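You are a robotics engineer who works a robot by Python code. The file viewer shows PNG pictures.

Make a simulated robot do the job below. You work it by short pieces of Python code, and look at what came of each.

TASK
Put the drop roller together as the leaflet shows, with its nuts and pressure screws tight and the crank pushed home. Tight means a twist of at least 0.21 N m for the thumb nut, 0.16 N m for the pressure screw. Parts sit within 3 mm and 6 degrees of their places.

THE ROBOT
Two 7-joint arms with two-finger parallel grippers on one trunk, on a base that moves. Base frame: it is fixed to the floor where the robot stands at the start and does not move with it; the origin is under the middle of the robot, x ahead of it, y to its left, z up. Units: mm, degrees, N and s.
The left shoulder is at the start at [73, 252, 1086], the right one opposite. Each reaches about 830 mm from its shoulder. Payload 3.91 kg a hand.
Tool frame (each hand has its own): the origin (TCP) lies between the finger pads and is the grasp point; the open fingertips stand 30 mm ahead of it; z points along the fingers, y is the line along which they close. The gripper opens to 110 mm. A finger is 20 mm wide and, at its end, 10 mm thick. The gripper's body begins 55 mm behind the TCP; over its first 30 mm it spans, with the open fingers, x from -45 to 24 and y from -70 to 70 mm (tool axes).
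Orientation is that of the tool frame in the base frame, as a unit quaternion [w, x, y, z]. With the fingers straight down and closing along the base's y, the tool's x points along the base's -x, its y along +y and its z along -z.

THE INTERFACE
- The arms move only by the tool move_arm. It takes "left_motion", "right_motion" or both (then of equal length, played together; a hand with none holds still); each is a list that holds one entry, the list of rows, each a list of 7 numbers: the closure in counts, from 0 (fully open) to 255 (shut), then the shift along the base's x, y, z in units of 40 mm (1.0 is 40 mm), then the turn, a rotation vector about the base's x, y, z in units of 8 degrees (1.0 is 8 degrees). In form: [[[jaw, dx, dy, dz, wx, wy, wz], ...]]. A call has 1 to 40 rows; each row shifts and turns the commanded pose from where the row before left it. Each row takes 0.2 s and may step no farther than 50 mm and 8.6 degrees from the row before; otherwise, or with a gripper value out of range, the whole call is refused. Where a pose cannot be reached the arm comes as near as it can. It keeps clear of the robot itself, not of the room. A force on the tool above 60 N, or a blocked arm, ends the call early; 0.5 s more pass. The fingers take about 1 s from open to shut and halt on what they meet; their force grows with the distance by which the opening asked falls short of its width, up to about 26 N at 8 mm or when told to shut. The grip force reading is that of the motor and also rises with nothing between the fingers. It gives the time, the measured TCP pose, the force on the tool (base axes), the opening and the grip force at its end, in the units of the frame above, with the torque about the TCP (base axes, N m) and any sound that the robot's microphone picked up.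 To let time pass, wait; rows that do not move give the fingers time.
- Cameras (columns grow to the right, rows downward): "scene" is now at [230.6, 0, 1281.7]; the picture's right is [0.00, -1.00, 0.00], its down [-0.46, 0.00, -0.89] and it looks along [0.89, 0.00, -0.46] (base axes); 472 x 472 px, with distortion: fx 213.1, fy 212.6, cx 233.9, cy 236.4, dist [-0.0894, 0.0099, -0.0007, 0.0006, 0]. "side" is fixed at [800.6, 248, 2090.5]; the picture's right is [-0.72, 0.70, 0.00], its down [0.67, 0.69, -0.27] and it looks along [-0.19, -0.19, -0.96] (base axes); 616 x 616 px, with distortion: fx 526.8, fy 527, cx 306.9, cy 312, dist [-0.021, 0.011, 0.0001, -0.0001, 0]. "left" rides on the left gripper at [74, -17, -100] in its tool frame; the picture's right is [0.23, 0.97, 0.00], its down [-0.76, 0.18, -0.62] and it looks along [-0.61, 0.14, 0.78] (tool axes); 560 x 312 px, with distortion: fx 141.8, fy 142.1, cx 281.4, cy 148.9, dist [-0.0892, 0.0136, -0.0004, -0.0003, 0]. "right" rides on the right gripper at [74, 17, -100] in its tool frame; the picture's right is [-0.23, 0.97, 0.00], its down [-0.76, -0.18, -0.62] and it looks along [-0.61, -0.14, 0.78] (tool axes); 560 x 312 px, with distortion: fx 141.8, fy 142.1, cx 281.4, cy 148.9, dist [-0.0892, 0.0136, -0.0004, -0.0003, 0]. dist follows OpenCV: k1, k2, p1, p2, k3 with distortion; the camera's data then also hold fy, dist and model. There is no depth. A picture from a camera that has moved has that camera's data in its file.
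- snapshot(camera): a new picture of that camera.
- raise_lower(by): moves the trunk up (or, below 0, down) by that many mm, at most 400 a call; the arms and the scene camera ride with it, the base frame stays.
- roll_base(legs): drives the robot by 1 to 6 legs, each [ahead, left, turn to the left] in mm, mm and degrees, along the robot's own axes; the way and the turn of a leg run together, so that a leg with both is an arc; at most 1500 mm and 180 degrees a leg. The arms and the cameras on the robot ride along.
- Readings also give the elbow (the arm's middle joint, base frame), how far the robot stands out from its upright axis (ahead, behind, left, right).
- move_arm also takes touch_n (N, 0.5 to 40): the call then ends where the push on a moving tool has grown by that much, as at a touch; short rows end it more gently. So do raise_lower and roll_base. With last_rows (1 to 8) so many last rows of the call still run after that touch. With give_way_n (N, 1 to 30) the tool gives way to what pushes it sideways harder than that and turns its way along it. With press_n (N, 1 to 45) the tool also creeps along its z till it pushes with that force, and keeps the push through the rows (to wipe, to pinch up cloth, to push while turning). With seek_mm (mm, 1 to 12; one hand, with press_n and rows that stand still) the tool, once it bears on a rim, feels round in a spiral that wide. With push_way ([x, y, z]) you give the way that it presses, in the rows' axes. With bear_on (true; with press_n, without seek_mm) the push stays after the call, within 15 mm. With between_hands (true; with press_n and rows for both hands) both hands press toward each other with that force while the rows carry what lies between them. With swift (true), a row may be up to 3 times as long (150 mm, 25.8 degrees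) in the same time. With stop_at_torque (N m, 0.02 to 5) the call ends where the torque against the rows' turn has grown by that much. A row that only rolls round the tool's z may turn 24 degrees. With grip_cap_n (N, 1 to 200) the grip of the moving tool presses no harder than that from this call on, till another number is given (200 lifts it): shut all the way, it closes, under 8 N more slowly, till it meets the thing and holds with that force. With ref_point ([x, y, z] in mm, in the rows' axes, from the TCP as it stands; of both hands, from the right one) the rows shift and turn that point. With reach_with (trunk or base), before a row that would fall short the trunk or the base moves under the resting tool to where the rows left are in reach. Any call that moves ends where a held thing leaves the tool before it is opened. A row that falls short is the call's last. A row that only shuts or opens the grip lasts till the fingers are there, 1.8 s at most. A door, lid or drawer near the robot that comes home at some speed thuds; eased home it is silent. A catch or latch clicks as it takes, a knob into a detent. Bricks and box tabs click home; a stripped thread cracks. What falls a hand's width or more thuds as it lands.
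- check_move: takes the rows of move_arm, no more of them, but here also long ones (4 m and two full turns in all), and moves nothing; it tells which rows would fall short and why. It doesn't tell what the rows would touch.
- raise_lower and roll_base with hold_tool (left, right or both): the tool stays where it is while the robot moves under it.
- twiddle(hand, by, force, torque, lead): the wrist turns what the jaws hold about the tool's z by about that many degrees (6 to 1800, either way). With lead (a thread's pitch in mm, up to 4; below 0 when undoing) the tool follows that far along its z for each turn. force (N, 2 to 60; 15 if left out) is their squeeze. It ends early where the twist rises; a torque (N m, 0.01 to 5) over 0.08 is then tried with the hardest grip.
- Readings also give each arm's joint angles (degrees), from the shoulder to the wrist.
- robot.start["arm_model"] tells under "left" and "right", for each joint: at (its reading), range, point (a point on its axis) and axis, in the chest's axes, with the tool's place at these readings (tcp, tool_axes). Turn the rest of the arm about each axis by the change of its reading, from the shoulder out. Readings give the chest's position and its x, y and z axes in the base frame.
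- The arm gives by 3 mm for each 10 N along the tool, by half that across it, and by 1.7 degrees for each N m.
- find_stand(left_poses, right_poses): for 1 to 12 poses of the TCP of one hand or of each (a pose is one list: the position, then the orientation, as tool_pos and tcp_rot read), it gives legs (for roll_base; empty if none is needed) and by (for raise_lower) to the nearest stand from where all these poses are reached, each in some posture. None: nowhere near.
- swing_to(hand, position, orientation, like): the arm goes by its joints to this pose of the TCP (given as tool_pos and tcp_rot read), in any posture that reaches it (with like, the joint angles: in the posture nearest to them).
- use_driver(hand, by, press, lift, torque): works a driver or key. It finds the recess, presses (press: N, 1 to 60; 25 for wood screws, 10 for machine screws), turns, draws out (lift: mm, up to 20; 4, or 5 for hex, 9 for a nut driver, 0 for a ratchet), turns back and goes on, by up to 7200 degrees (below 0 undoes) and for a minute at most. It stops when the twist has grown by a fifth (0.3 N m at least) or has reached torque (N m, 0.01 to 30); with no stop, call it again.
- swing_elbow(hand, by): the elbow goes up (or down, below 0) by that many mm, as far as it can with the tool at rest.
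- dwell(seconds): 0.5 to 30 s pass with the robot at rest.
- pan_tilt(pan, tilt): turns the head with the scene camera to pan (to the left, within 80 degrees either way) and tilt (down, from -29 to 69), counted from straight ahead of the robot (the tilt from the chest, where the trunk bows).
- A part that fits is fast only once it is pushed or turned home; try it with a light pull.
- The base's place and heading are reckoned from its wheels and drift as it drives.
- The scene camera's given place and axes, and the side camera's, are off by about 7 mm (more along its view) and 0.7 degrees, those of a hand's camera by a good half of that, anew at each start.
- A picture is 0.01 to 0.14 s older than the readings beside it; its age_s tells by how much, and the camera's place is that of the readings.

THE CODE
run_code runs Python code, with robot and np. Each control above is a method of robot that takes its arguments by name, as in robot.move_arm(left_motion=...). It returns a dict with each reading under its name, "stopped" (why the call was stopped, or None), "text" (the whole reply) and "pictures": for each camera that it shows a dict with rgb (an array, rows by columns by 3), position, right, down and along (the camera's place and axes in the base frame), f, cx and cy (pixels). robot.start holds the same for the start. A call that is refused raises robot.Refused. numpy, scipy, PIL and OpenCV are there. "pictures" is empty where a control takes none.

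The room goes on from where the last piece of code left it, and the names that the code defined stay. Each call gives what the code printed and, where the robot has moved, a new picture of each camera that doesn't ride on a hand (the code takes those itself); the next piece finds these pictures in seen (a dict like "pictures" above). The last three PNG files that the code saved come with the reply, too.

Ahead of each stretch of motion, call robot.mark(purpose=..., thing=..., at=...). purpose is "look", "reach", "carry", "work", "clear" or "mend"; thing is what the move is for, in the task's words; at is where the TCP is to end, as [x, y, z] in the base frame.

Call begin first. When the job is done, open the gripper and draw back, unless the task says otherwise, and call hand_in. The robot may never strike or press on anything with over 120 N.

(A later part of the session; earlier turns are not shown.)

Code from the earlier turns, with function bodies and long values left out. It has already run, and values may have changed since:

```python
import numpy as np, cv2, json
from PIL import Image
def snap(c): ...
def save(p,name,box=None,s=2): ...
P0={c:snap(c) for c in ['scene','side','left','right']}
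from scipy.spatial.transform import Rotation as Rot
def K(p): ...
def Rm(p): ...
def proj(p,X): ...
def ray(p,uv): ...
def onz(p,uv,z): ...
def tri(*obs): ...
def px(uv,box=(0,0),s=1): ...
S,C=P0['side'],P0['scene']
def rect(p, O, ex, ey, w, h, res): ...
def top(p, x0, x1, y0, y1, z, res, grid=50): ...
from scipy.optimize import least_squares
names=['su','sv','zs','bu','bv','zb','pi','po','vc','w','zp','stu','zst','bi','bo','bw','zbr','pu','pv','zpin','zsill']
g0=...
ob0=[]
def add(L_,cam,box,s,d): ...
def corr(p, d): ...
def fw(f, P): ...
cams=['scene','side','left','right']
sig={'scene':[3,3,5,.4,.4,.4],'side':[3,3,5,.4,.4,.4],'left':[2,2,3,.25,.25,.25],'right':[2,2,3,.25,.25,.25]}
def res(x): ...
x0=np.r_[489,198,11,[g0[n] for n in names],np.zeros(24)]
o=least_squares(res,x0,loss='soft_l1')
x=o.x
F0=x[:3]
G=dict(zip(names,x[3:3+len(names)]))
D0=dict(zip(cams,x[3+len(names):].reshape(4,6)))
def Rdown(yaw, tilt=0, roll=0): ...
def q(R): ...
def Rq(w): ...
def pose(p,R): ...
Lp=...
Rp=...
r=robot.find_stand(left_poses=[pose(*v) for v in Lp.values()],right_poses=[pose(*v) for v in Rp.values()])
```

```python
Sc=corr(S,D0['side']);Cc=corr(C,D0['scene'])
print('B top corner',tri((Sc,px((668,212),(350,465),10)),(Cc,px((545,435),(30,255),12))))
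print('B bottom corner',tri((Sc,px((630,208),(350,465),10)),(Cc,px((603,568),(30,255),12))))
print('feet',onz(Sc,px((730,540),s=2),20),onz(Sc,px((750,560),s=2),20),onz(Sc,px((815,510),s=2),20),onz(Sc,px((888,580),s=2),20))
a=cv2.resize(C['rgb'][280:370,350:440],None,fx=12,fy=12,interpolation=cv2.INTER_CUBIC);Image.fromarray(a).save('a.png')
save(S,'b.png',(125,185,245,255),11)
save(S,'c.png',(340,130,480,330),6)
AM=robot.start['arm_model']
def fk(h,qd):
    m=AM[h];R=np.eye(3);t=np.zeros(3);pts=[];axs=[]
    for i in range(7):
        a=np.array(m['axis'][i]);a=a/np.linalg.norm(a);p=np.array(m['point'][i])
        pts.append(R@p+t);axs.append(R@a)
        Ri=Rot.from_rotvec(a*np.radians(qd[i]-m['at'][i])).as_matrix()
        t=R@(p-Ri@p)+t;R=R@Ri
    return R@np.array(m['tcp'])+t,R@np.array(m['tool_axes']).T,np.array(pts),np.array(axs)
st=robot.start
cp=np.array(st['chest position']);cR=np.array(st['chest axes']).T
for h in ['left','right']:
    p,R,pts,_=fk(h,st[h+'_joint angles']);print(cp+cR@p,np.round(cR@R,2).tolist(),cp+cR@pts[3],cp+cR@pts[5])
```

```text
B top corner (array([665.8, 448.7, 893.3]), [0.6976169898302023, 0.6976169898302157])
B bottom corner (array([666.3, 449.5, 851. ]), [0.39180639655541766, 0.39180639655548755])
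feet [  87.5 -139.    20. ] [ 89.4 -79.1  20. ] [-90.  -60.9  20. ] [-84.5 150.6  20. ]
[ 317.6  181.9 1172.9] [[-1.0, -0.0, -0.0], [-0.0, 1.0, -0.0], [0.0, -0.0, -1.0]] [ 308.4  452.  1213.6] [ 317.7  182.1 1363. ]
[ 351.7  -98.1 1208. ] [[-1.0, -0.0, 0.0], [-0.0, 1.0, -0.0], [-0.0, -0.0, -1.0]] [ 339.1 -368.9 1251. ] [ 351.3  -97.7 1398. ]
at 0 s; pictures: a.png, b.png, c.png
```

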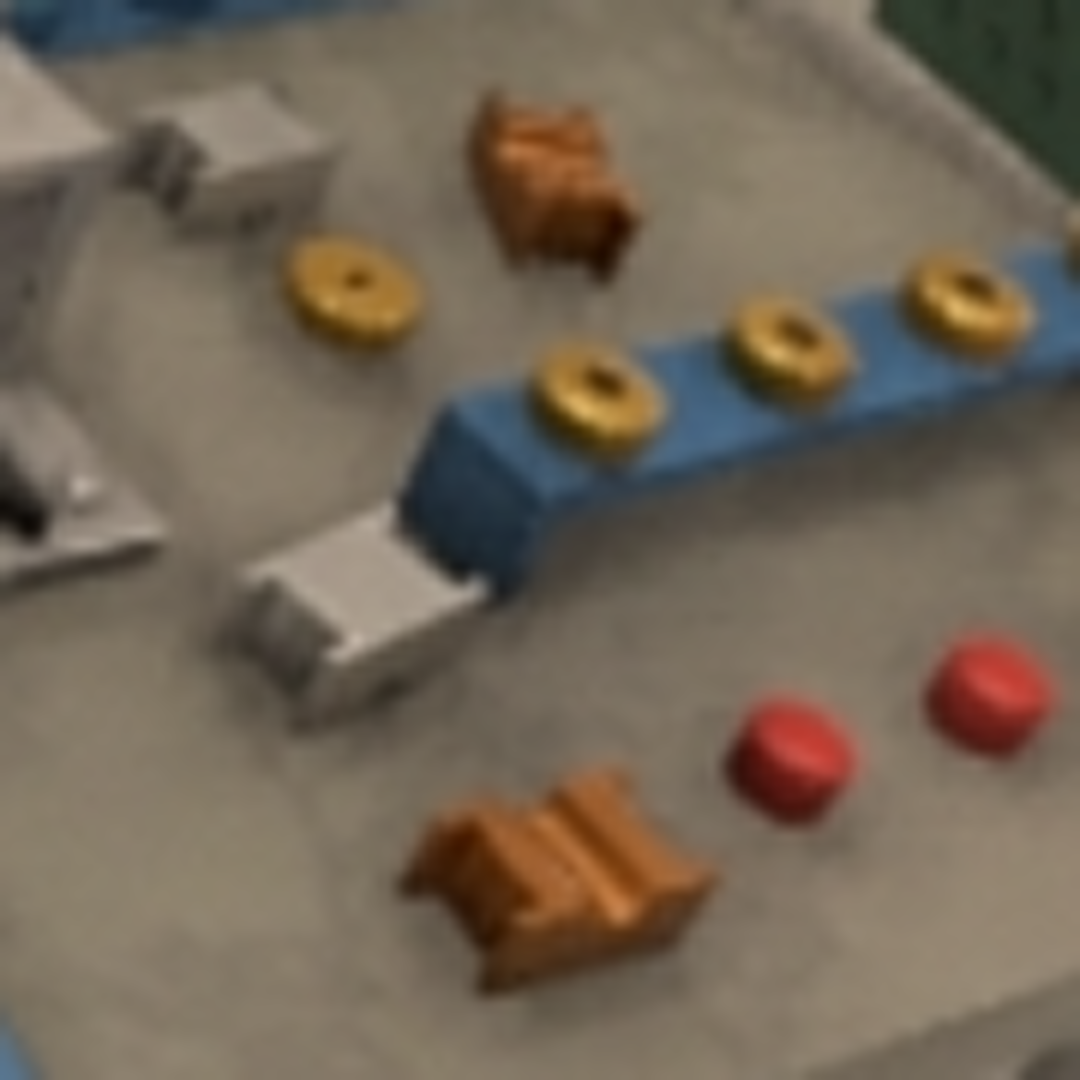

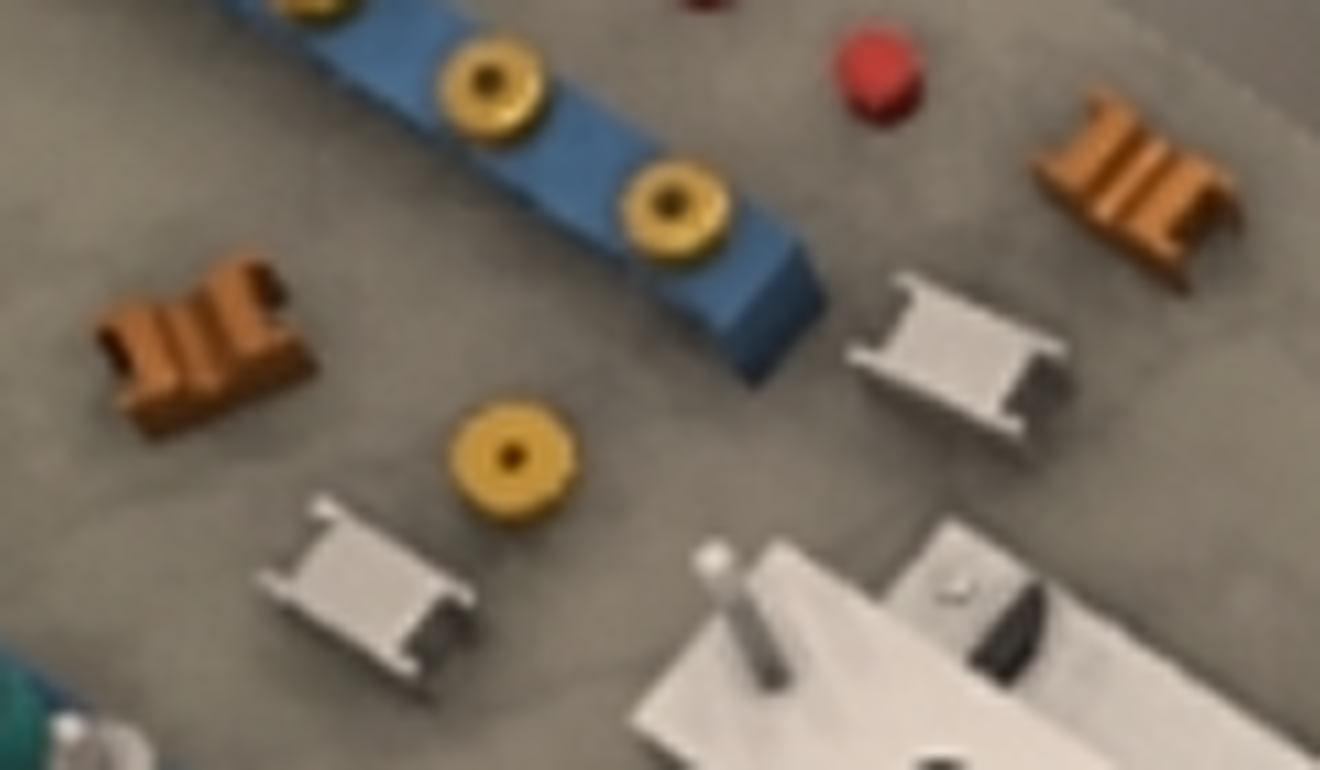

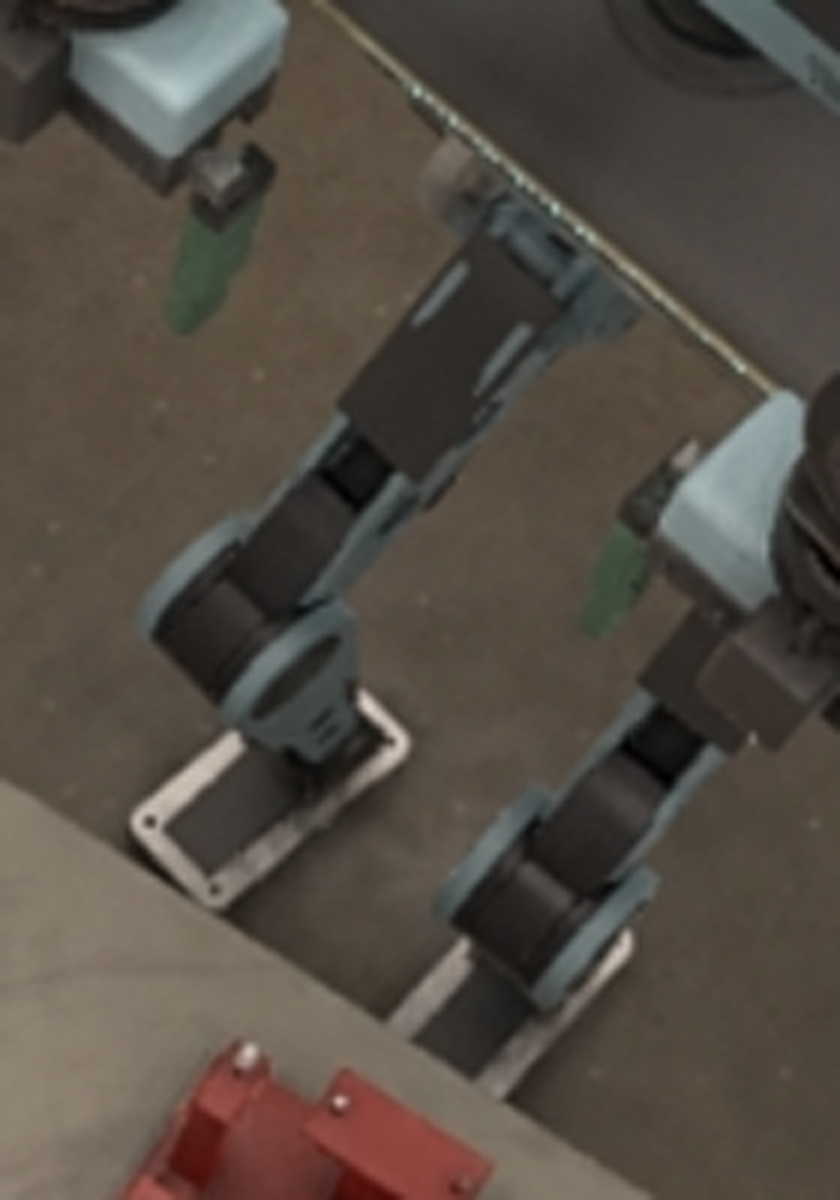

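```python
import time
def rodr(a,t):
    Kx=np.array([[0,-a[2],a[1]],[a[2],0,-a[0]],[-a[1],a[0],0]]);return np.eye(3)+np.sin(t)*Kx+(1-np.cos(t))*Kx@Kx
_M={h:dict(ax=[np.array(a)/np.linalg.norm(a) for a in AM[h]['axis']],pt=np.array(AM[h]['point']),at=np.array(AM[h]['at']),rg=np.array(AM[h]['range']),tcp=np.array(AM[h]['tcp']),T=np.array(AM[h]['tool_axes']).T) for h in AM}
def fk(h,qd):
    m=_M[h];R=np.eye(3);t=np.zeros(3);pts=[];axs=[]
    for i in range(7):
        a=m['ax'][i];p=m['pt'][i]
        pts.append(R@p+t);axs.append(R@a)
        Ri=rodr(a,np.radians(qd[i]-m['at'][i]))
        t=R@(p-Ri@p)+t;R=R@Ri
    return R@m['tcp']+t,R@m['T'],np.array(pts),np.array(axs)
def ik(h,p,R,q0,chest,it=60):
    cp_,cR_=chest;p=cR_.T@(np.array(p,float)-cp_);R=cR_.T@R.as_matrix();qq=np.array(q0,float);rg=_M[h]['rg'];mid=rg.mean(1);half=(rg[:,1]-rg[:,0])/2
    for k in range(it):
        pp,RR,pts,axs=fk(h,qq)
        e=np.r_[p-pp,200*cv2.Rodrigues(R@RR.T)[0].ravel()]
        J=np.vstack([np.cross(axs,pp-pts).T,200*axs.T])
        Ji=J.T@np.linalg.inv(J@J.T+25*np.eye(6))
        z=(qq-mid)/half;g=-np.sign(z)*np.abs(z)**7*0.3*(k<it-12)
        dq=Ji@e+(np.eye(7)-Ji@J)@g
        dq*=min(1,0.3/max(1e-9,np.abs(dq).max()))
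        qq=np.clip(qq+np.degrees(dq),rg[:,0],rg[:,1])
    pp,RR,pts,axs=fk(h,qq)
    err=np.linalg.norm(np.r_[p-pp,200*cv2.Rodrigues(R@RR.T)[0].ravel()])
    return qq,err,cp_+cR_@pts[3]
def chest_at(b,dz=0):
    Rz=Rot.from_euler('z',b[2],degrees=True).as_matrix()
    return np.array([b[0],b[1],dz])+Rz@cp,Rz@cR
def tocur(b,p,R):
    Rz=Rot.from_euler('z',-b[2],degrees=True)
    return Rz.apply(np.array(p,float)-[b[0],b[1],0]),Rz*R
def fp(u,v,z,F=None): return fw(F0 if F is None else F,[u,v,z])[0]
Y=10.8
KP=[('right','C',(680,-480,885),Rdown(-20)),('right','D',(495,-358,885),Rdown(-85)),('right','D2',(495,-358,885),Rdown(95)),('right','g1',(692,-405,885),Rdown(-78)),('right','g1b',(692,-405,885),Rdown(102)),
('right','hL_hi',fp(0,62,1070),Rdown(Y)),('right','hL_lo',fp(0,62,950),Rdown(Y)),('right','hR_hi',fp(0,-62,1070),Rdown(Y)),('right','hR_lo',fp(0,-62,950),Rdown(Y)),('right','nutN',(458,-110,883),Rdown(0)),
('left','A',(650,535,890),Rdown(0)),('left','B',(660,480,890),Rdown(78)),('left','B2',(660,480,890),Rdown(-102)),('left','rol',(760,235,900),Rdown(100)),('left','rol2',(760,235,900),Rdown(-80)),
('left','mid_hi',fp(0,0,1080),Rdown(Y+90)),('left','mid_hi2',fp(0,0,1080),Rdown(Y-90)),('left','hL_hi',fp(0,62,1100),Rdown(Y)),('left','hR_hi',fp(0,-62,1100),Rdown(Y)),('left','nutNR',fp(-36,-62,1060),Rdown(Y)),('left','nutNL',fp(-36,62,1060),Rdown(Y)),('left','trayN',fp(-62,0,975),Rdown(Y)),
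('left','cap1',(823,127,883),Rdown(5)),('left','scr',(730,455,920),Rdown(0))]
for b in [(100,50,0),(120,50,10.8),(150,80,10.8),(180,60,10.8)]:
    print('stand',b)
    for h,n,p,R in KP:
        qq,e,el=ik(h,p,R,st[h+'_joint angles'],chest_at(b))
        r=robot.find_stand(**{h+'_poses':[pose(*tocur(b,p,R))]})
        print('  ',h[0],n,np.round(qq),round(e,1),np.round(el),r['legs'],r['by'])
```

```text
9.   55.  -89.   71.  -91.   89. -172.] 329.6 [ 388. -458. 1079.] [[75.0, 0.0, 0.0]] 0.0
   r hL_hi [ 148.  -22.  -87.   63.  -64.   95. -103.] 0.0 [ 436.  -48. 1223.] [[0.0, 75.0, 0.0]] 100.0
   r hL_lo [133. -21. -92.  73. -77.  87. -97.] 0.0 [ 465.  -52. 1149.] [[0.0, 75.0, 0.0]] 0.0
   r hR_hi [ 146.   -0.  -87.   89.  -65.   94. -100.] 0.0 [ 474. -172. 1228.] [] 0.0
   r hR_lo [134.   0. -94.  96. -77.  85. -96.] 0.0 [ 498. -174. 1160.] [] 0.0
   r nutN [125.  45. -97. 135. -91.  85. -90.] 0.0 [ 430. -416. 1101.] [] 0.0
   l A [ 121.   64.  -91.   80.  -90.   89. -164.] 0.0 [ 346.  588. 1086.] [[75.0, 0.0, 0.0]] 0.0
   l B [122.  60. -93.  83. -89.  88. -79.] 0.0 [ 366.  575. 1089.] [] 0.0
   l B2 [ 119.   60.  -88.   83.  -91.   90. -172.] 301.8 [ 366.  575. 1079.] [] 0.0
   l rol [125.  21. -97.  57. -84.  87. -44.] 0.0 [ 495.  392. 1103.] [[75.0, 0.0, 0.0]] 0.0
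   l rol2 [ 121.   21.  -90.   58.  -89.   90. -172.] 179.9 [ 495.  393. 1089.] [[75.0, 0.0, 0.0]] 0.0
   l mid_hi [147.  39. -85. 118. -62.  99.   3.] 0.0 [ 420.  490. 1210.] [] 0.0
   l mid_hi2 [ 135.   37.  -71.  118.  -66.  108. -172.] 1.5 [ 444.  482. 1164.] [] 0.0
   l hL_hi [149.  50. -84. 121. -59. 104. -93.] 0.0 [ 381.  536. 1202.] [] 0.0
   l hR_hi [149.  28. -85. 109. -61.  98. -85.] 0.0 [ 444.  432. 1231.] [] 0.0
   l nutNR [145.  28. -84. 119. -63.  94. -76.] 0.0 [ 453.  434. 1214.] [] 0.0
   l nutNL [145.  52. -82. 132. -60. 100. -86.] 0.0 [ 381.  545. 1184.] [] 0.0
   l trayN [137.  40. -89. 137. -73.  89. -72.] 0.0 [ 437.  492. 1162.] [] 0.0
   l cap1 [ 120.  -14.  -88.    2.  -93.   88. -159.] 30.4 [ 489.  192. 1080.] [[150.0, -75.0, 0.0]] 0.0
   l scr [ 126.   45.  -94.   63.  -87.   91. -163.] 0.0 [ 428.  518. 1104.] [[75.0, 0.0, 0.0]] 0.0
stand (120, 50, 10.8)
   r C [ 112.   83.  -82.   79.  -91.   89. -152.] 0.0 [ 371. -491. 1079.] [[0.0, -75.0, 0.0]] 0.0
   r D [ 97. 108. -74. 133. -89.  81. -58.] 0.0 [ 234. -516. 1124.] [] 0.0
   r D2 [  99.  108.  -75.  133.  -89.   81. -172.] 230.9 [ 234. -516. 1121.] [] 0.0
   r g1 [116.  79. -86.  88. -91.  89. -82.] 0.0 [ 393. -481. 1080.] [] 0.0
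   r g1b [ 108.   78.  -77.   88.  -92.   91. -172.] 315.0 [ 392. -481. 1072.] [] 0.0
   r hL_hi [147.  -9. -87.  80. -65.  94. -89.] 0.0 [ 510.  -49. 1228.] [[0.0, 75.0, 0.0]] 0.0
   r hL_lo [134.  -9. -93.  88. -77.  85. -84.] 0.0 [ 535.  -46. 1158.] [] 0.0
   r hR_hi [146.  12. -86. 103. -64.  94. -88.] 0.0 [ 542. -170. 1227.] [] 0.0
   r hR_lo [134.  13. -94. 111. -78.  85. -83.] 0.0 [ 564. -167. 1161.] [] 0.0
   r nutN [122.  61. -95. 144. -93.  88. -81.] 32.2 [ 477. -419. 1088.] [] 100.0
   l A [ 122.   48.  -94.   72.  -88.   88. -166.] 0.0 [ 345.  579. 1090.] [[75.0, 0.0, 0.0]] 0.0
   l B [124.  43. -96.  76. -87.  87. -81.] 0.0 [ 363.  564. 1096.] [[75.0, 0.0, 0.0]] 0.0
   l B2 [ 120.   44.  -90.   76.  -90.   89. -172.] 308.9 [ 363.  565. 1083.] [[75.0, 0.0, 0.0]] 0.0
   l rol [123.   2. -96.  42. -84.  88. -51.] 0.0 [ 476.  356. 1098.] [[150.0, 0.0, 0.0]] 0.0
   l rol2 [ 121.    2.  -90.   42.  -89.   90. -172.] 206.6 [ 476.  357. 1088.] [[150.0, 0.0, 0.0]] 0.0
   l mid_hi [147.  27. -85. 112. -62.  96.  -2.] 0.0 [ 394.  486. 1224.] [] 0.0
   l mid_hi2 [ 130.   23.  -66.  112.  -71.  112. -172.] 10.1 [ 432.  472. 1146.] [] 0.0
   l hL_hi [149.  37. -84. 115. -60. 100. -98.] 0.0 [ 356.  532. 1221.] [] 0.0
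   l hR_hi [148.  16. -84. 103. -61.  97. -90.] 0.0 [ 417.  428. 1240.] [] 0.0
   l nutNR [145.  17. -84. 113. -64.  93. -81.] 0.0 [ 425.  432. 1222.] [] -100.0
   l nutNL [145.  39. -83. 126. -62.  96. -90.] 0.0 [ 356.  542. 1202.] [] 0.0
   l trayN [137.  28. -89. 131. -73.  87. -77.] 0.0 [ 412.  492. 1173.] [] 0.0
   l cap1 [ 119.  -23.  -88.    2.  -93.   88. -159.] 64.9 [ 464.  212. 1079.] [[150.0, -150.0, 0.0]] 0.0
   l scr [ 125.   28.  -94.   51.  -86.   91. -167.] 0.0 [ 424.  494. 1105.] [[150.0, 0.0, 0.0]] 0.0
stand (150, 80, 10.8)
   r C [ 108.   88.  -78.   81.  -90.   89. -156.] 0.0 [ 371. -472. 1082.] [[0.0, -75.0, 0.0]] 0.0
   r D [ 96. 117. -76. 134. -88.  77. -66.] 0.0 [ 220. -479. 1145.] [] 0.0
   r D2 [ 105.  116.  -81.  134.  -89.   81. -172.] 256.2 [ 216. -482. 1123.] [] 0.0
   r g1 [112.  85. -83.  91. -91.  89. -85.] 0.0 [ 389. -466. 1081.] [] 0.0
   r g1b [ 102.   85.  -72.   91.  -92.   90. -172.] 324.9 [ 389. -466. 1076.] [] 0.0
   r hL_hi [147.  -5. -84.  91. -64.  93. -82.] 0.0 [ 548.  -43. 1232.] [] 100.0
   r hL_lo [135.  -5. -92.  99. -77.  84. -77.] 0.0 [ 572.  -36. 1163.] [] 100.0
   r hR_hi [146.  17. -83. 112. -62.  94. -82.] 0.0 [ 572. -164. 1227.] [] 0.0
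   r hR_lo [135.  16. -93. 120. -78.  85. -77.] 0.0 [ 595. -159. 1163.] [] 0.0
   r nutN [119.  70. -92. 144. -94.  89. -83.] 80.3 [ 464. -426. 1080.] [[-75.0, 0.0, 0.0]] 0.0
   l A [ 123.   52.  -94.   85.  -89.   88. -158.] 0.0 [ 354.  623. 1092.] [] 0.0
   l B [124.  47. -96.  87. -88.  87. -72.] 0.0 [ 379.  606. 1097.] [] 0.0
   l B2 [ 120.   47.  -90.   87.  -90.   89. -172.] 279.9 [ 378.  606. 1084.] [] 0.0
   l rol [125.   5. -97.  55. -83.  86. -41.] 0.0 [ 503.  405. 1105.] [[75.0, -75.0, 0.0]] 0.0
   l rol2 [ 121.    6.  -90.   56.  -89.   90. -172.] 170.2 [ 503.  406. 1089.] [[75.0, -75.0, 0.0]] 0.0
   l mid_hi [147.  23. -82. 116. -61.  95.   6.] 0.0 [ 435.  496. 1228.] [] 0.0
   l mid_hi2 [ 136.   21.  -71.  116.  -66.  105. -169.] 0.0 [ 459.  489. 1180.] [] 0.0
   l hL_hi [148.  34. -81. 120. -57.  99. -90.] 0.0 [ 397.  547. 1226.] [] 0.0
   l hR_hi [148.  12. -81. 105. -60.  96. -83.] 0.0 [ 454.  436. 1243.] [] 100.0
   l nutNR [145.  12. -81. 115. -63.  92. -74.] 0.0 [ 463.  435. 1226.] [] 100.0
   l nutNL [145.  35. -80. 130. -59.  95. -81.] 0.0 [ 403.  553. 1208.] [] 0.0
   l trayN [137.  21. -87. 134. -73.  86. -68.] 0.0 [ 459.  490. 1178.] [] 0.0
   l cap1 [ 119.  -23.  -89.    2.  -92.   88. -155.] 74.8 [ 494.  242. 1079.] [[150.0, -75.0, 0.0]] 0.0
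   l scr [ 126.   33.  -95.   67.  -85.   90. -157.] 0.0 [ 436.  549. 1109.] [[75.0, 0.0, 0.0]] 0.0
stand (180, 60, 10.8)
   r C [ 103.   94.  -75.   92.  -89.   87. -151.] 0.0 [ 372. -500. 1090.] [] 0.0
   r D [ 96. 121. -77. 141. -89.  75. -62.] 0.0 [ 229. -494. 1152.] [] 0.0
   r D2 [ 103.  120.  -81.  142.  -90.   79. -172.] 244.9 [ 225. -496. 1133.] [] 0.0
   r g1 [109.  89. -80. 101. -90.  88. -80.] 0.0 [ 396. -494. 1083.] [] 0.0
   r g1b [  99.   89.  -70.  101.  -91.   89. -172.] 306.1 [ 396. -494. 1083.] [] 0.0
   r hL_hi [147.  -9. -83.  90. -64.  92. -79.] 0.0 [ 566.  -38. 1234.] [] 100.0
   r hL_lo [135. -10. -92.  97. -77.  84. -74.] 0.0 [ 591.  -30. 1164.] [] 100.0
   r hR_hi [146.  12. -81. 112. -62.  93. -77.] 0.0 [ 600. -156. 1230.] [] 0.0
   r hR_lo [135.  11. -92. 120. -77.  84. -72.] 0.0 [ 623. -148. 1166.] [] 0.0
   r nutN [121.  65. -94. 144. -94.  89. -73.] 111.5 [ 518. -426. 1084.] [[-75.0, -75.0, 0.0]] 0.0
   l A [ 122.   58.  -93.   90.  -89.   88. -158.] 0.0 [ 354.  621. 1089.] [] 0.0
   l B [124.  53. -95.  94. -88.  87. -72.] 0.0 [ 379.  607. 1094.] [] 0.0
   l B2 [ 120.   53.  -90.   94.  -91.   90. -172.] 279.7 [ 378.  607. 1082.] [] 0.0
   l rol [126.  13. -98.  69. -83.  85. -36.] 0.0 [ 520.  429. 1111.] [[75.0, 0.0, 0.0]] 0.0
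   l rol2 [ 121.   13.  -90.   69.  -89.   90. -172.] 150.6 [ 521.  430. 1089.] [[75.0, 0.0, 0.0]] 0.0
   l mid_hi [147.  28. -79. 123. -58.  96.   9.] 0.0 [ 452.  498. 1225.] [] 0.0
   l mid_hi2 [ 136.   25.  -69.  123.  -62.  105. -166.] 0.0 [ 478.  490. 1178.] [] 0.0
   l hL_hi [148.  39. -78. 126. -55. 100. -87.] 0.0 [ 409.  549. 1220.] [] 0.0
   l hR_hi [148.  16. -79. 113. -58.  96. -79.] 0.0 [ 476.  438. 1242.] [] 0.0
   l nutNR [145.  15. -78. 122. -61.  92. -70.] 0.0 [ 487.  434. 1225.] [] 100.0
   l nutNL [145.  39. -76. 136. -56.  96. -79.] 0.0 [ 415.  553. 1203.] [] 100.0
   l trayN [137.  25. -85. 141. -71.  86. -64.] 0.0 [ 480.  487. 1177.] [] 100.0
   l cap1 [ 119.  -22.  -89.   13.  -92.   89. -151.] 5.0 [ 525.  226. 1079.] [[150.0, -75.0, 0.0]] 0.0
   l scr [ 126.   40.  -95.   76.  -85.   90. -155.] 0.0 [ 439.  558. 1110.] [[75.0, 0.0, 0.0]] 0.0
at 0 s; pictures: scene, side
```

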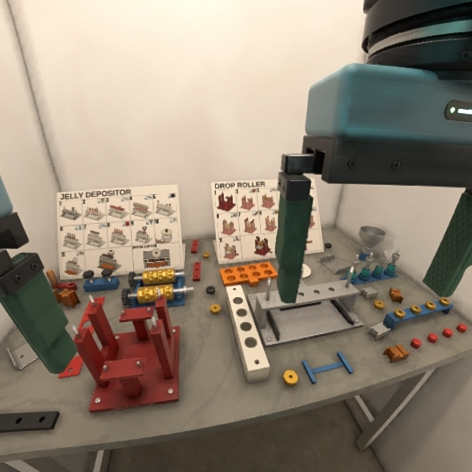

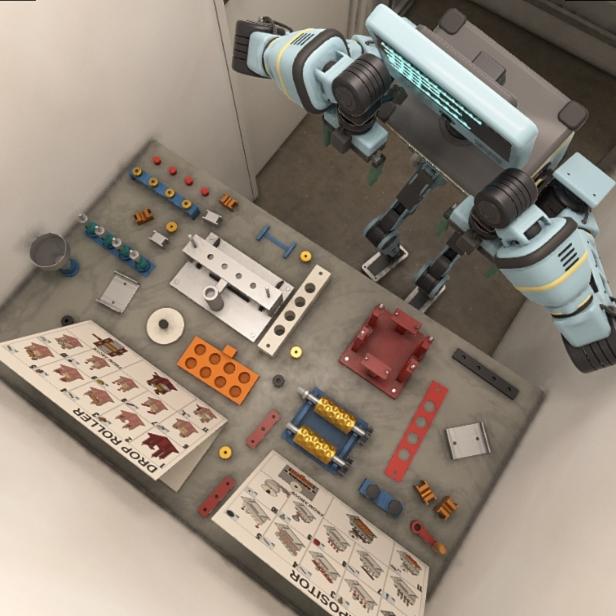

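```python
Lc=corr(P0['left'],D0['left']);Rc=corr(P0['right'],D0['right'])
def tof(P,F=None):
    F=F0 if F is None else F
    P=np.atleast_2d(np.array(P,float));c,s=np.cos(np.radians(F[2])),np.sin(np.radians(F[2]));d=P[:,:2]-F[:2]
    o=np.c_[c*d[:,0]+s*d[:,1],-s*d[:,0]+c*d[:,1],P[:,2]];return o[0] if len(o)==1 else o
for n,p,uv,z in [('Lfloor',Lc,(670,2),0),('Lfloor',Lc,(652,110),0),('Rfloor',Lc,(318,2),0),('Rfloor',Lc,(352,120),0),('Lfloor r',Rc,(718,2),0),('Lfloor r',Rc,(722,60),0),('Rfloor r',Rc,(318,2),0),('Rfloor r',Rc,(398,95),0),
  ('Lfloor s',Sc,(1050,595),0),('Lfloor s',Sc,(985,672),0),('Rfloor s',Sc,(513,355),0),('Rfloor s',Sc,(612,232),0),('Rfloor s',Sc,(730,60),0),
  ('tabL s',Sc,(1090,780),851),('tabL s',Sc,(870,1160),851),('tabR s',Sc,(303,280),851),('tabR s',Sc,(2,615),851),('tabL l',Lc,(780,190),851),('back',Sc,(100,810),851),('back',Sc,(450,1100),851)]:
    X=onz(p,px(uv,s=2),z);print(n,X,tof(X))
save(S,'a.png',(400,100,616,500),3)
```

```text
Lfloor [-71.1 456.9   0. ] [-499.6  362.2    0. ]
Lfloor [248.3 519.    0. ] [-174.2  363.1    0. ]
Rfloor [ 171.6 -704.1    0. ] [-479.6 -823.7    0. ]
Rfloor [ 527.1 -648.9    0. ] [-120.  -836.3    0. ]
Lfloor r [146.8 503.4   0. ] [-276.8  366.9    0. ]
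Lfloor r [320.3 526.6   0. ] [-102.1  357.     0. ]
Rfloor r [-170.6 -839.8    0. ] [-841.2 -892.6    0. ]
Rfloor r [ 156.5 -708.9    0. ] [-495.3 -825.6    0. ]
Lfloor s [-312.1  407.9    0. ] [-745.5  359.4    0. ]
Lfloor s [-87.9 420.1   0. ] [-523.   329.2    0. ]
Rfloor s [ 112.3 -785.6    0. ] [-553.1 -892.6    0. ]
Rfloor s [-269.3 -861.9    0. ] [-942.2 -895.8    0. ]
Rfloor s [ -820.7 -1014.9     0. ] [-1512.6  -942.4     0. ]
tabL s [284.6 522.1 851. ] [-137.9  359.4  851. ]
tabL s [773.9 615.  851. ] [360.1 358.5 851. ]
tabR s [ 519.2 -648.   851. ] [-127.6 -833.9  851. ]
tabR s [1088.4 -540.9  851. ] [ 451.6 -835.8  851. ]
tabL l [289.4 517.6 851. ] [-134.1  354.   851. ]
back [1143.9 -263.1  851. ] [ 558.4 -573.4  851. ]
back [1057.6  256.   851. ] [571.2 -47.4 851. ]
at 0 s; pictures: a.png
```

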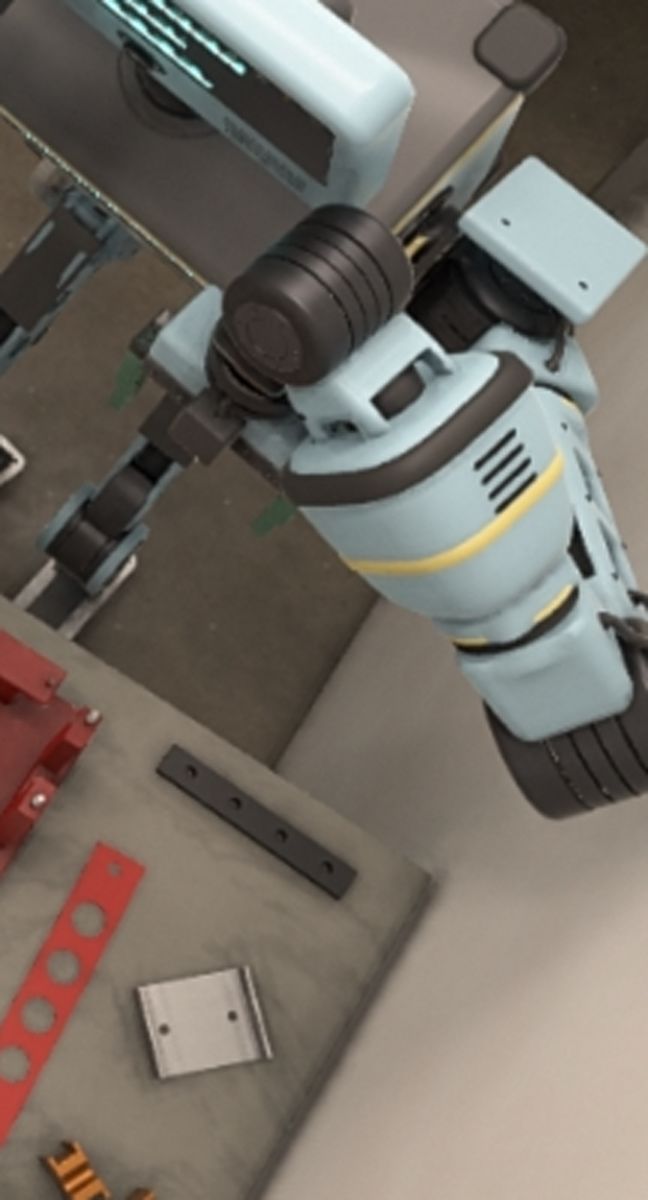

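```python
r=robot.check_move(right_motion=[[[0,4,-6,-5,0,0,0]]]);print(r)
r=robot.check_move(right_motion=[[[0,4,8,-4,0,0,0]]]);print(r['text'])
r=robot.check_move(left_motion=[[[0,-2,0,0,0,0,0]]]);print(r['text'])
def stand(u,v,hd):
    p=fp(u,v,0);return (p[0],p[1],F0[2]+hd)
def RF(yaw,tilt=0,roll=0,F=None): return Rdown((F0 if F is None else F)[2]+yaw,tilt,roll)
def ik_sw(h,p,R,q0,chest,sw,it=25):
    # IK with elbow swivel sw (0 = out level, +90 = up, -90 = down)
    cp_,cR_=chest;sh=cp_+cR_@_M[h]['pt'][1];wr=np.array(p,float)-190*R.as_matrix()[:,2]
    d=wr-sh;D=np.linalg.norm(d);n=d/D;l1,l2=333.9,308.7
    a=(D*D+l1*l1-l2*l2)/(2*D);hh=np.sqrt(max(l1*l1-a*a,0))
    out=np.cross([0,0,1],n);out/=np.linalg.norm(out);up=np.cross(n,out)
    if h=='right': out=-out
    el=sh+a*n+hh*(np.cos(np.radians(sw))*out+np.sin(np.radians(sw))*up)
    pl=cR_.T@(np.array(p,float)-cp_);Rl=cR_.T@R.as_matrix();ell=cR_.T@(el-cp_);qq=np.array(q0,float)
    for k in range(it):
        pp,RR,pts,axs=fk(h,qq)
        e=np.r_[pl-pp,200*cv2.Rodrigues(Rl@RR.T)[0].ravel(),0.3*(ell-pts[3])]
        Je=np.cross(axs,pts[3]-pts).T;Je[:,3:]=0
        J=np.vstack([np.cross(axs,pp-pts).T,200*axs.T,0.3*Je])
        dq=np.linalg.solve(J.T@J+10*np.eye(7),J.T@e);dq*=min(1,0.5/max(1e-9,np.abs(dq).max()));qq=qq+np.degrees(dq)
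        if np.abs(dq).max()<1e-3:break
    rg=_M[h]['rg'];mar=np.minimum(qq-rg[:,0],rg[:,1]-qq)
    return qq,D,el,mar
Q0={'left':[125,40,-90,90,-85,88,-90],'right':[125,40,-90,90,-85,88,-90]}
KP=[('right','C',(62,-699,885),-30),('right','D',(-97,-545,885),-96),('right','hLhi',(0,62,1070),0),('right','hLlo',(0,62,950),0),('right','hRhi',(0,-62,1070),0),('right','nut',(-87,-294,883),0),
('left','A',(223,304,895),-11),('left','B',(222,248,895),67),('left','rol2',(275,-12,905),90),('left','mid',(0,0,1080),90),('left','hLhi',(0,62,1090),0),('left','hLlo',(0,62,970),0),('left','hRhi',(0,-62,1090),0),('left','scr',(286,210,925),0),('left','tray',(68,269,885),-45)]
def evalstand(b,dz=0):
    ch=chest_at(b,dz)
    for h,n,p,yw in KP:
        ok=[]
        for sw in range(-90,91,15):
            qq,D,el,mar=ik_sw(h,fp(*p),RF(yw),Q0[h],ch,sw);v=tof(el)[1]
            if mar.min()>0 and D<635: ok.append(f"{sw}{'' if -755<v<280 else '!'}")
        print('  ',h[0],n,round(D),' '.join(ok))
for s_ in [(-360,-130,0),(-360,-170,10),(-340,-200,10)]:
    print(s_,np.round(stand(*s_)));evalstand(stand(*s_))
```

```text
{'stopped': None, 'text': 'every row is in reach', 'every row is in reach': '', 'pictures': {}}
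right hand would fall short: row 1 (row 1: the arm would meet the robot's body; short by 127.0 mm and 0.0 degrees; no clear posture reaches the last pose from here; it does with the base 71.0 mm ahead and 71.0 to the left and the trunk moved by 150.0; with reach_with the robot looks for a place from which the rows are in reach)
left hand would fall short: row 1 (row 1: the arm would meet the robot's body; short by 79.0 mm and 0.0 degrees; the last pose is in reach with the trunk moved by 150.0 mm; with reach_with the robot looks for a place from which the rows are in reach)
(-360, -130, 0) [159.  -0.  11.]
   r C 471 -30 -15 0
   r D 250 
   r hLhi 557 0 15 30 45
   r hLlo 531 -15 0 15 30 45
   r hRhi 464 -15 0 15 30 45
   r nut 218 
   l A 541 -15! 0! 15!
   l B 524 -30! -15! 0! 15! 30!
   l rol2 577 -45 -30 -15 0 15 30 45
   l mid 362 -15 0! 15!
   l hLhi 352 -15! 0! 15!
   l hLlo 302 -15! 0! 15! 30!
   l hRhi 392 0 15 30
   l scr 580 -45 -30! -15! 0! 15! 30! 45
   l tray 384 
(-360, -170, 10) [166. -40.  21.]
   r C 424 -30 -15 0 15
   r D 203 
   r hLhi 555 -15 0 15 30 45
   r hLlo 530 -30 -15 0 15 30 45 60
   r hRhi 456 -15 0 15 30 45
   r nut 193 
   l A 594 
   l B 575 -45 -30! -15! 0! 15! 30! 45
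   l rol2 615 -75 -60 -45 -30 -15 0 15 30 45 60
   l mid 390 0! 15! 30
   l hLhi 385 0! 15!
   l hLlo 341 -15! 0! 15! 30!
   l hRhi 414 0 15 30
   l scr 629 
   l tray 437 
(-340, -200, 10) [191. -65.  21.]
   r C 389 -15! 0! 15!
   r D 168 
   r hLhi 573 0 15 30 45
   r hLlo 548 -15 0 15 30
   r hRhi 469 -15 0 15 30 45
   r nut 197 
   l A 587 
   l B 565 -45 -30! -15! 0! 15! 30! 45
   l rol2 591 -45 -30 -15 0 15 30 45 60
   l mid 367 -15 0! 15!
   l hLhi 367 0! 15!
   l hLlo 320 -15! 0! 15! 30!
   l hRhi 387 0 15 30
   l scr 616 -15 0
   l tray 433
at 0 s; pictures: scene, side
```

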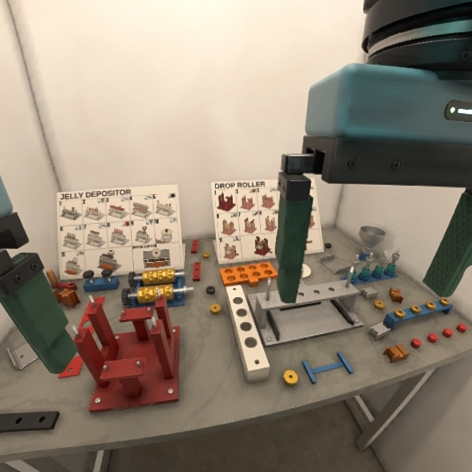

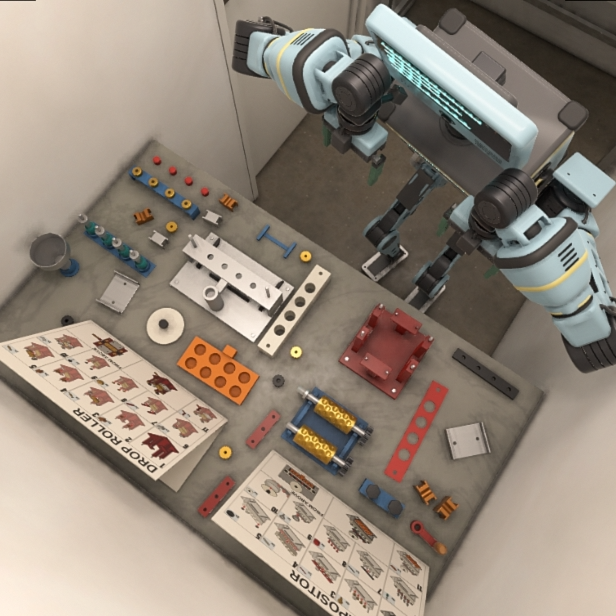

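```python
def view(p,box,s,lines=(),pts=(),gamma=1.0,col=(0,255,255)):
    x0,y0,x1,y1=[int(a) for a in box];im=np.ascontiguousarray(p['rgb'][y0:y1,x0:x1])
    if gamma!=1: im=(255*(im/255.)**gamma).astype(np.uint8)
    im=cv2.resize(im,None,fx=s,fy=s,interpolation=cv2.INTER_CUBIC)
    tf=lambda uv:(uv-[x0,y0]+.5)*s-.5
    for a,b in lines:
        X=np.linspace(np.array(a,float),np.array(b,float),12)
        if (((X-p['position'])@Rm(p)[2])<5).any(): continue
        uv=tf(proj(p,X))
        if np.abs(uv).max()<2e4: cv2.polylines(im,[np.round(uv*16).astype(np.int32)],False,col,1,cv2.LINE_AA,4)
    for X in pts:
        uv=tf(proj(p,X))[0]
        if np.abs(uv).max()<2e4: cv2.drawMarker(im,(int(round(uv[0])),int(round(uv[1]))),(255,0,255),cv2.MARKER_CROSS,9,1)
    return im
def out(im,n): Image.fromarray(im).save(n)
def finger_lines(pos,R,w):
    Ls=[]
    for s in (1,-1):
        y=s*w/2
        for a,b in [((10,y,30),(-10,y,30)),((10,y,30),(10,y,-40)),((-10,y,30),(-10,y,-40)),((10,y,30),(10,y+s*10,30))]:
            Ls.append((pos+R.apply(a),pos+R.apply(b)))
    return Ls
for h,n in [('left','a.png'),('right','b.png')]:
    pos=np.array(st[h+'_tool_pos']);R=Rq(st[h+'_tcp_rot'])
    print(h,R.inv().apply(P0[h]['position']-pos),np.round(R.inv().apply(Rm(P0[h])),4).tolist())
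    box=(140,90,420,230) 
    out(np.vstack([view(P0[h],box,5,finger_lines(pos,R,110),gamma=.6),view(P0[h],box,5,gamma=.6)]),n)
```

```text
left [ 73.7 -17.8 -98.2] [[0.2244, 0.9745, -0.0015], [-0.762, 0.1745, -0.6236], [-0.6075, 0.141, 0.7817]]
right [ 72.8  14.7 -99.4] [[-0.2263, 0.9741, 0.0011], [-0.7629, -0.1765, -0.6219], [-0.6056, -0.1416, 0.7831]]
at 0 s; pictures: a.png, b.png
```

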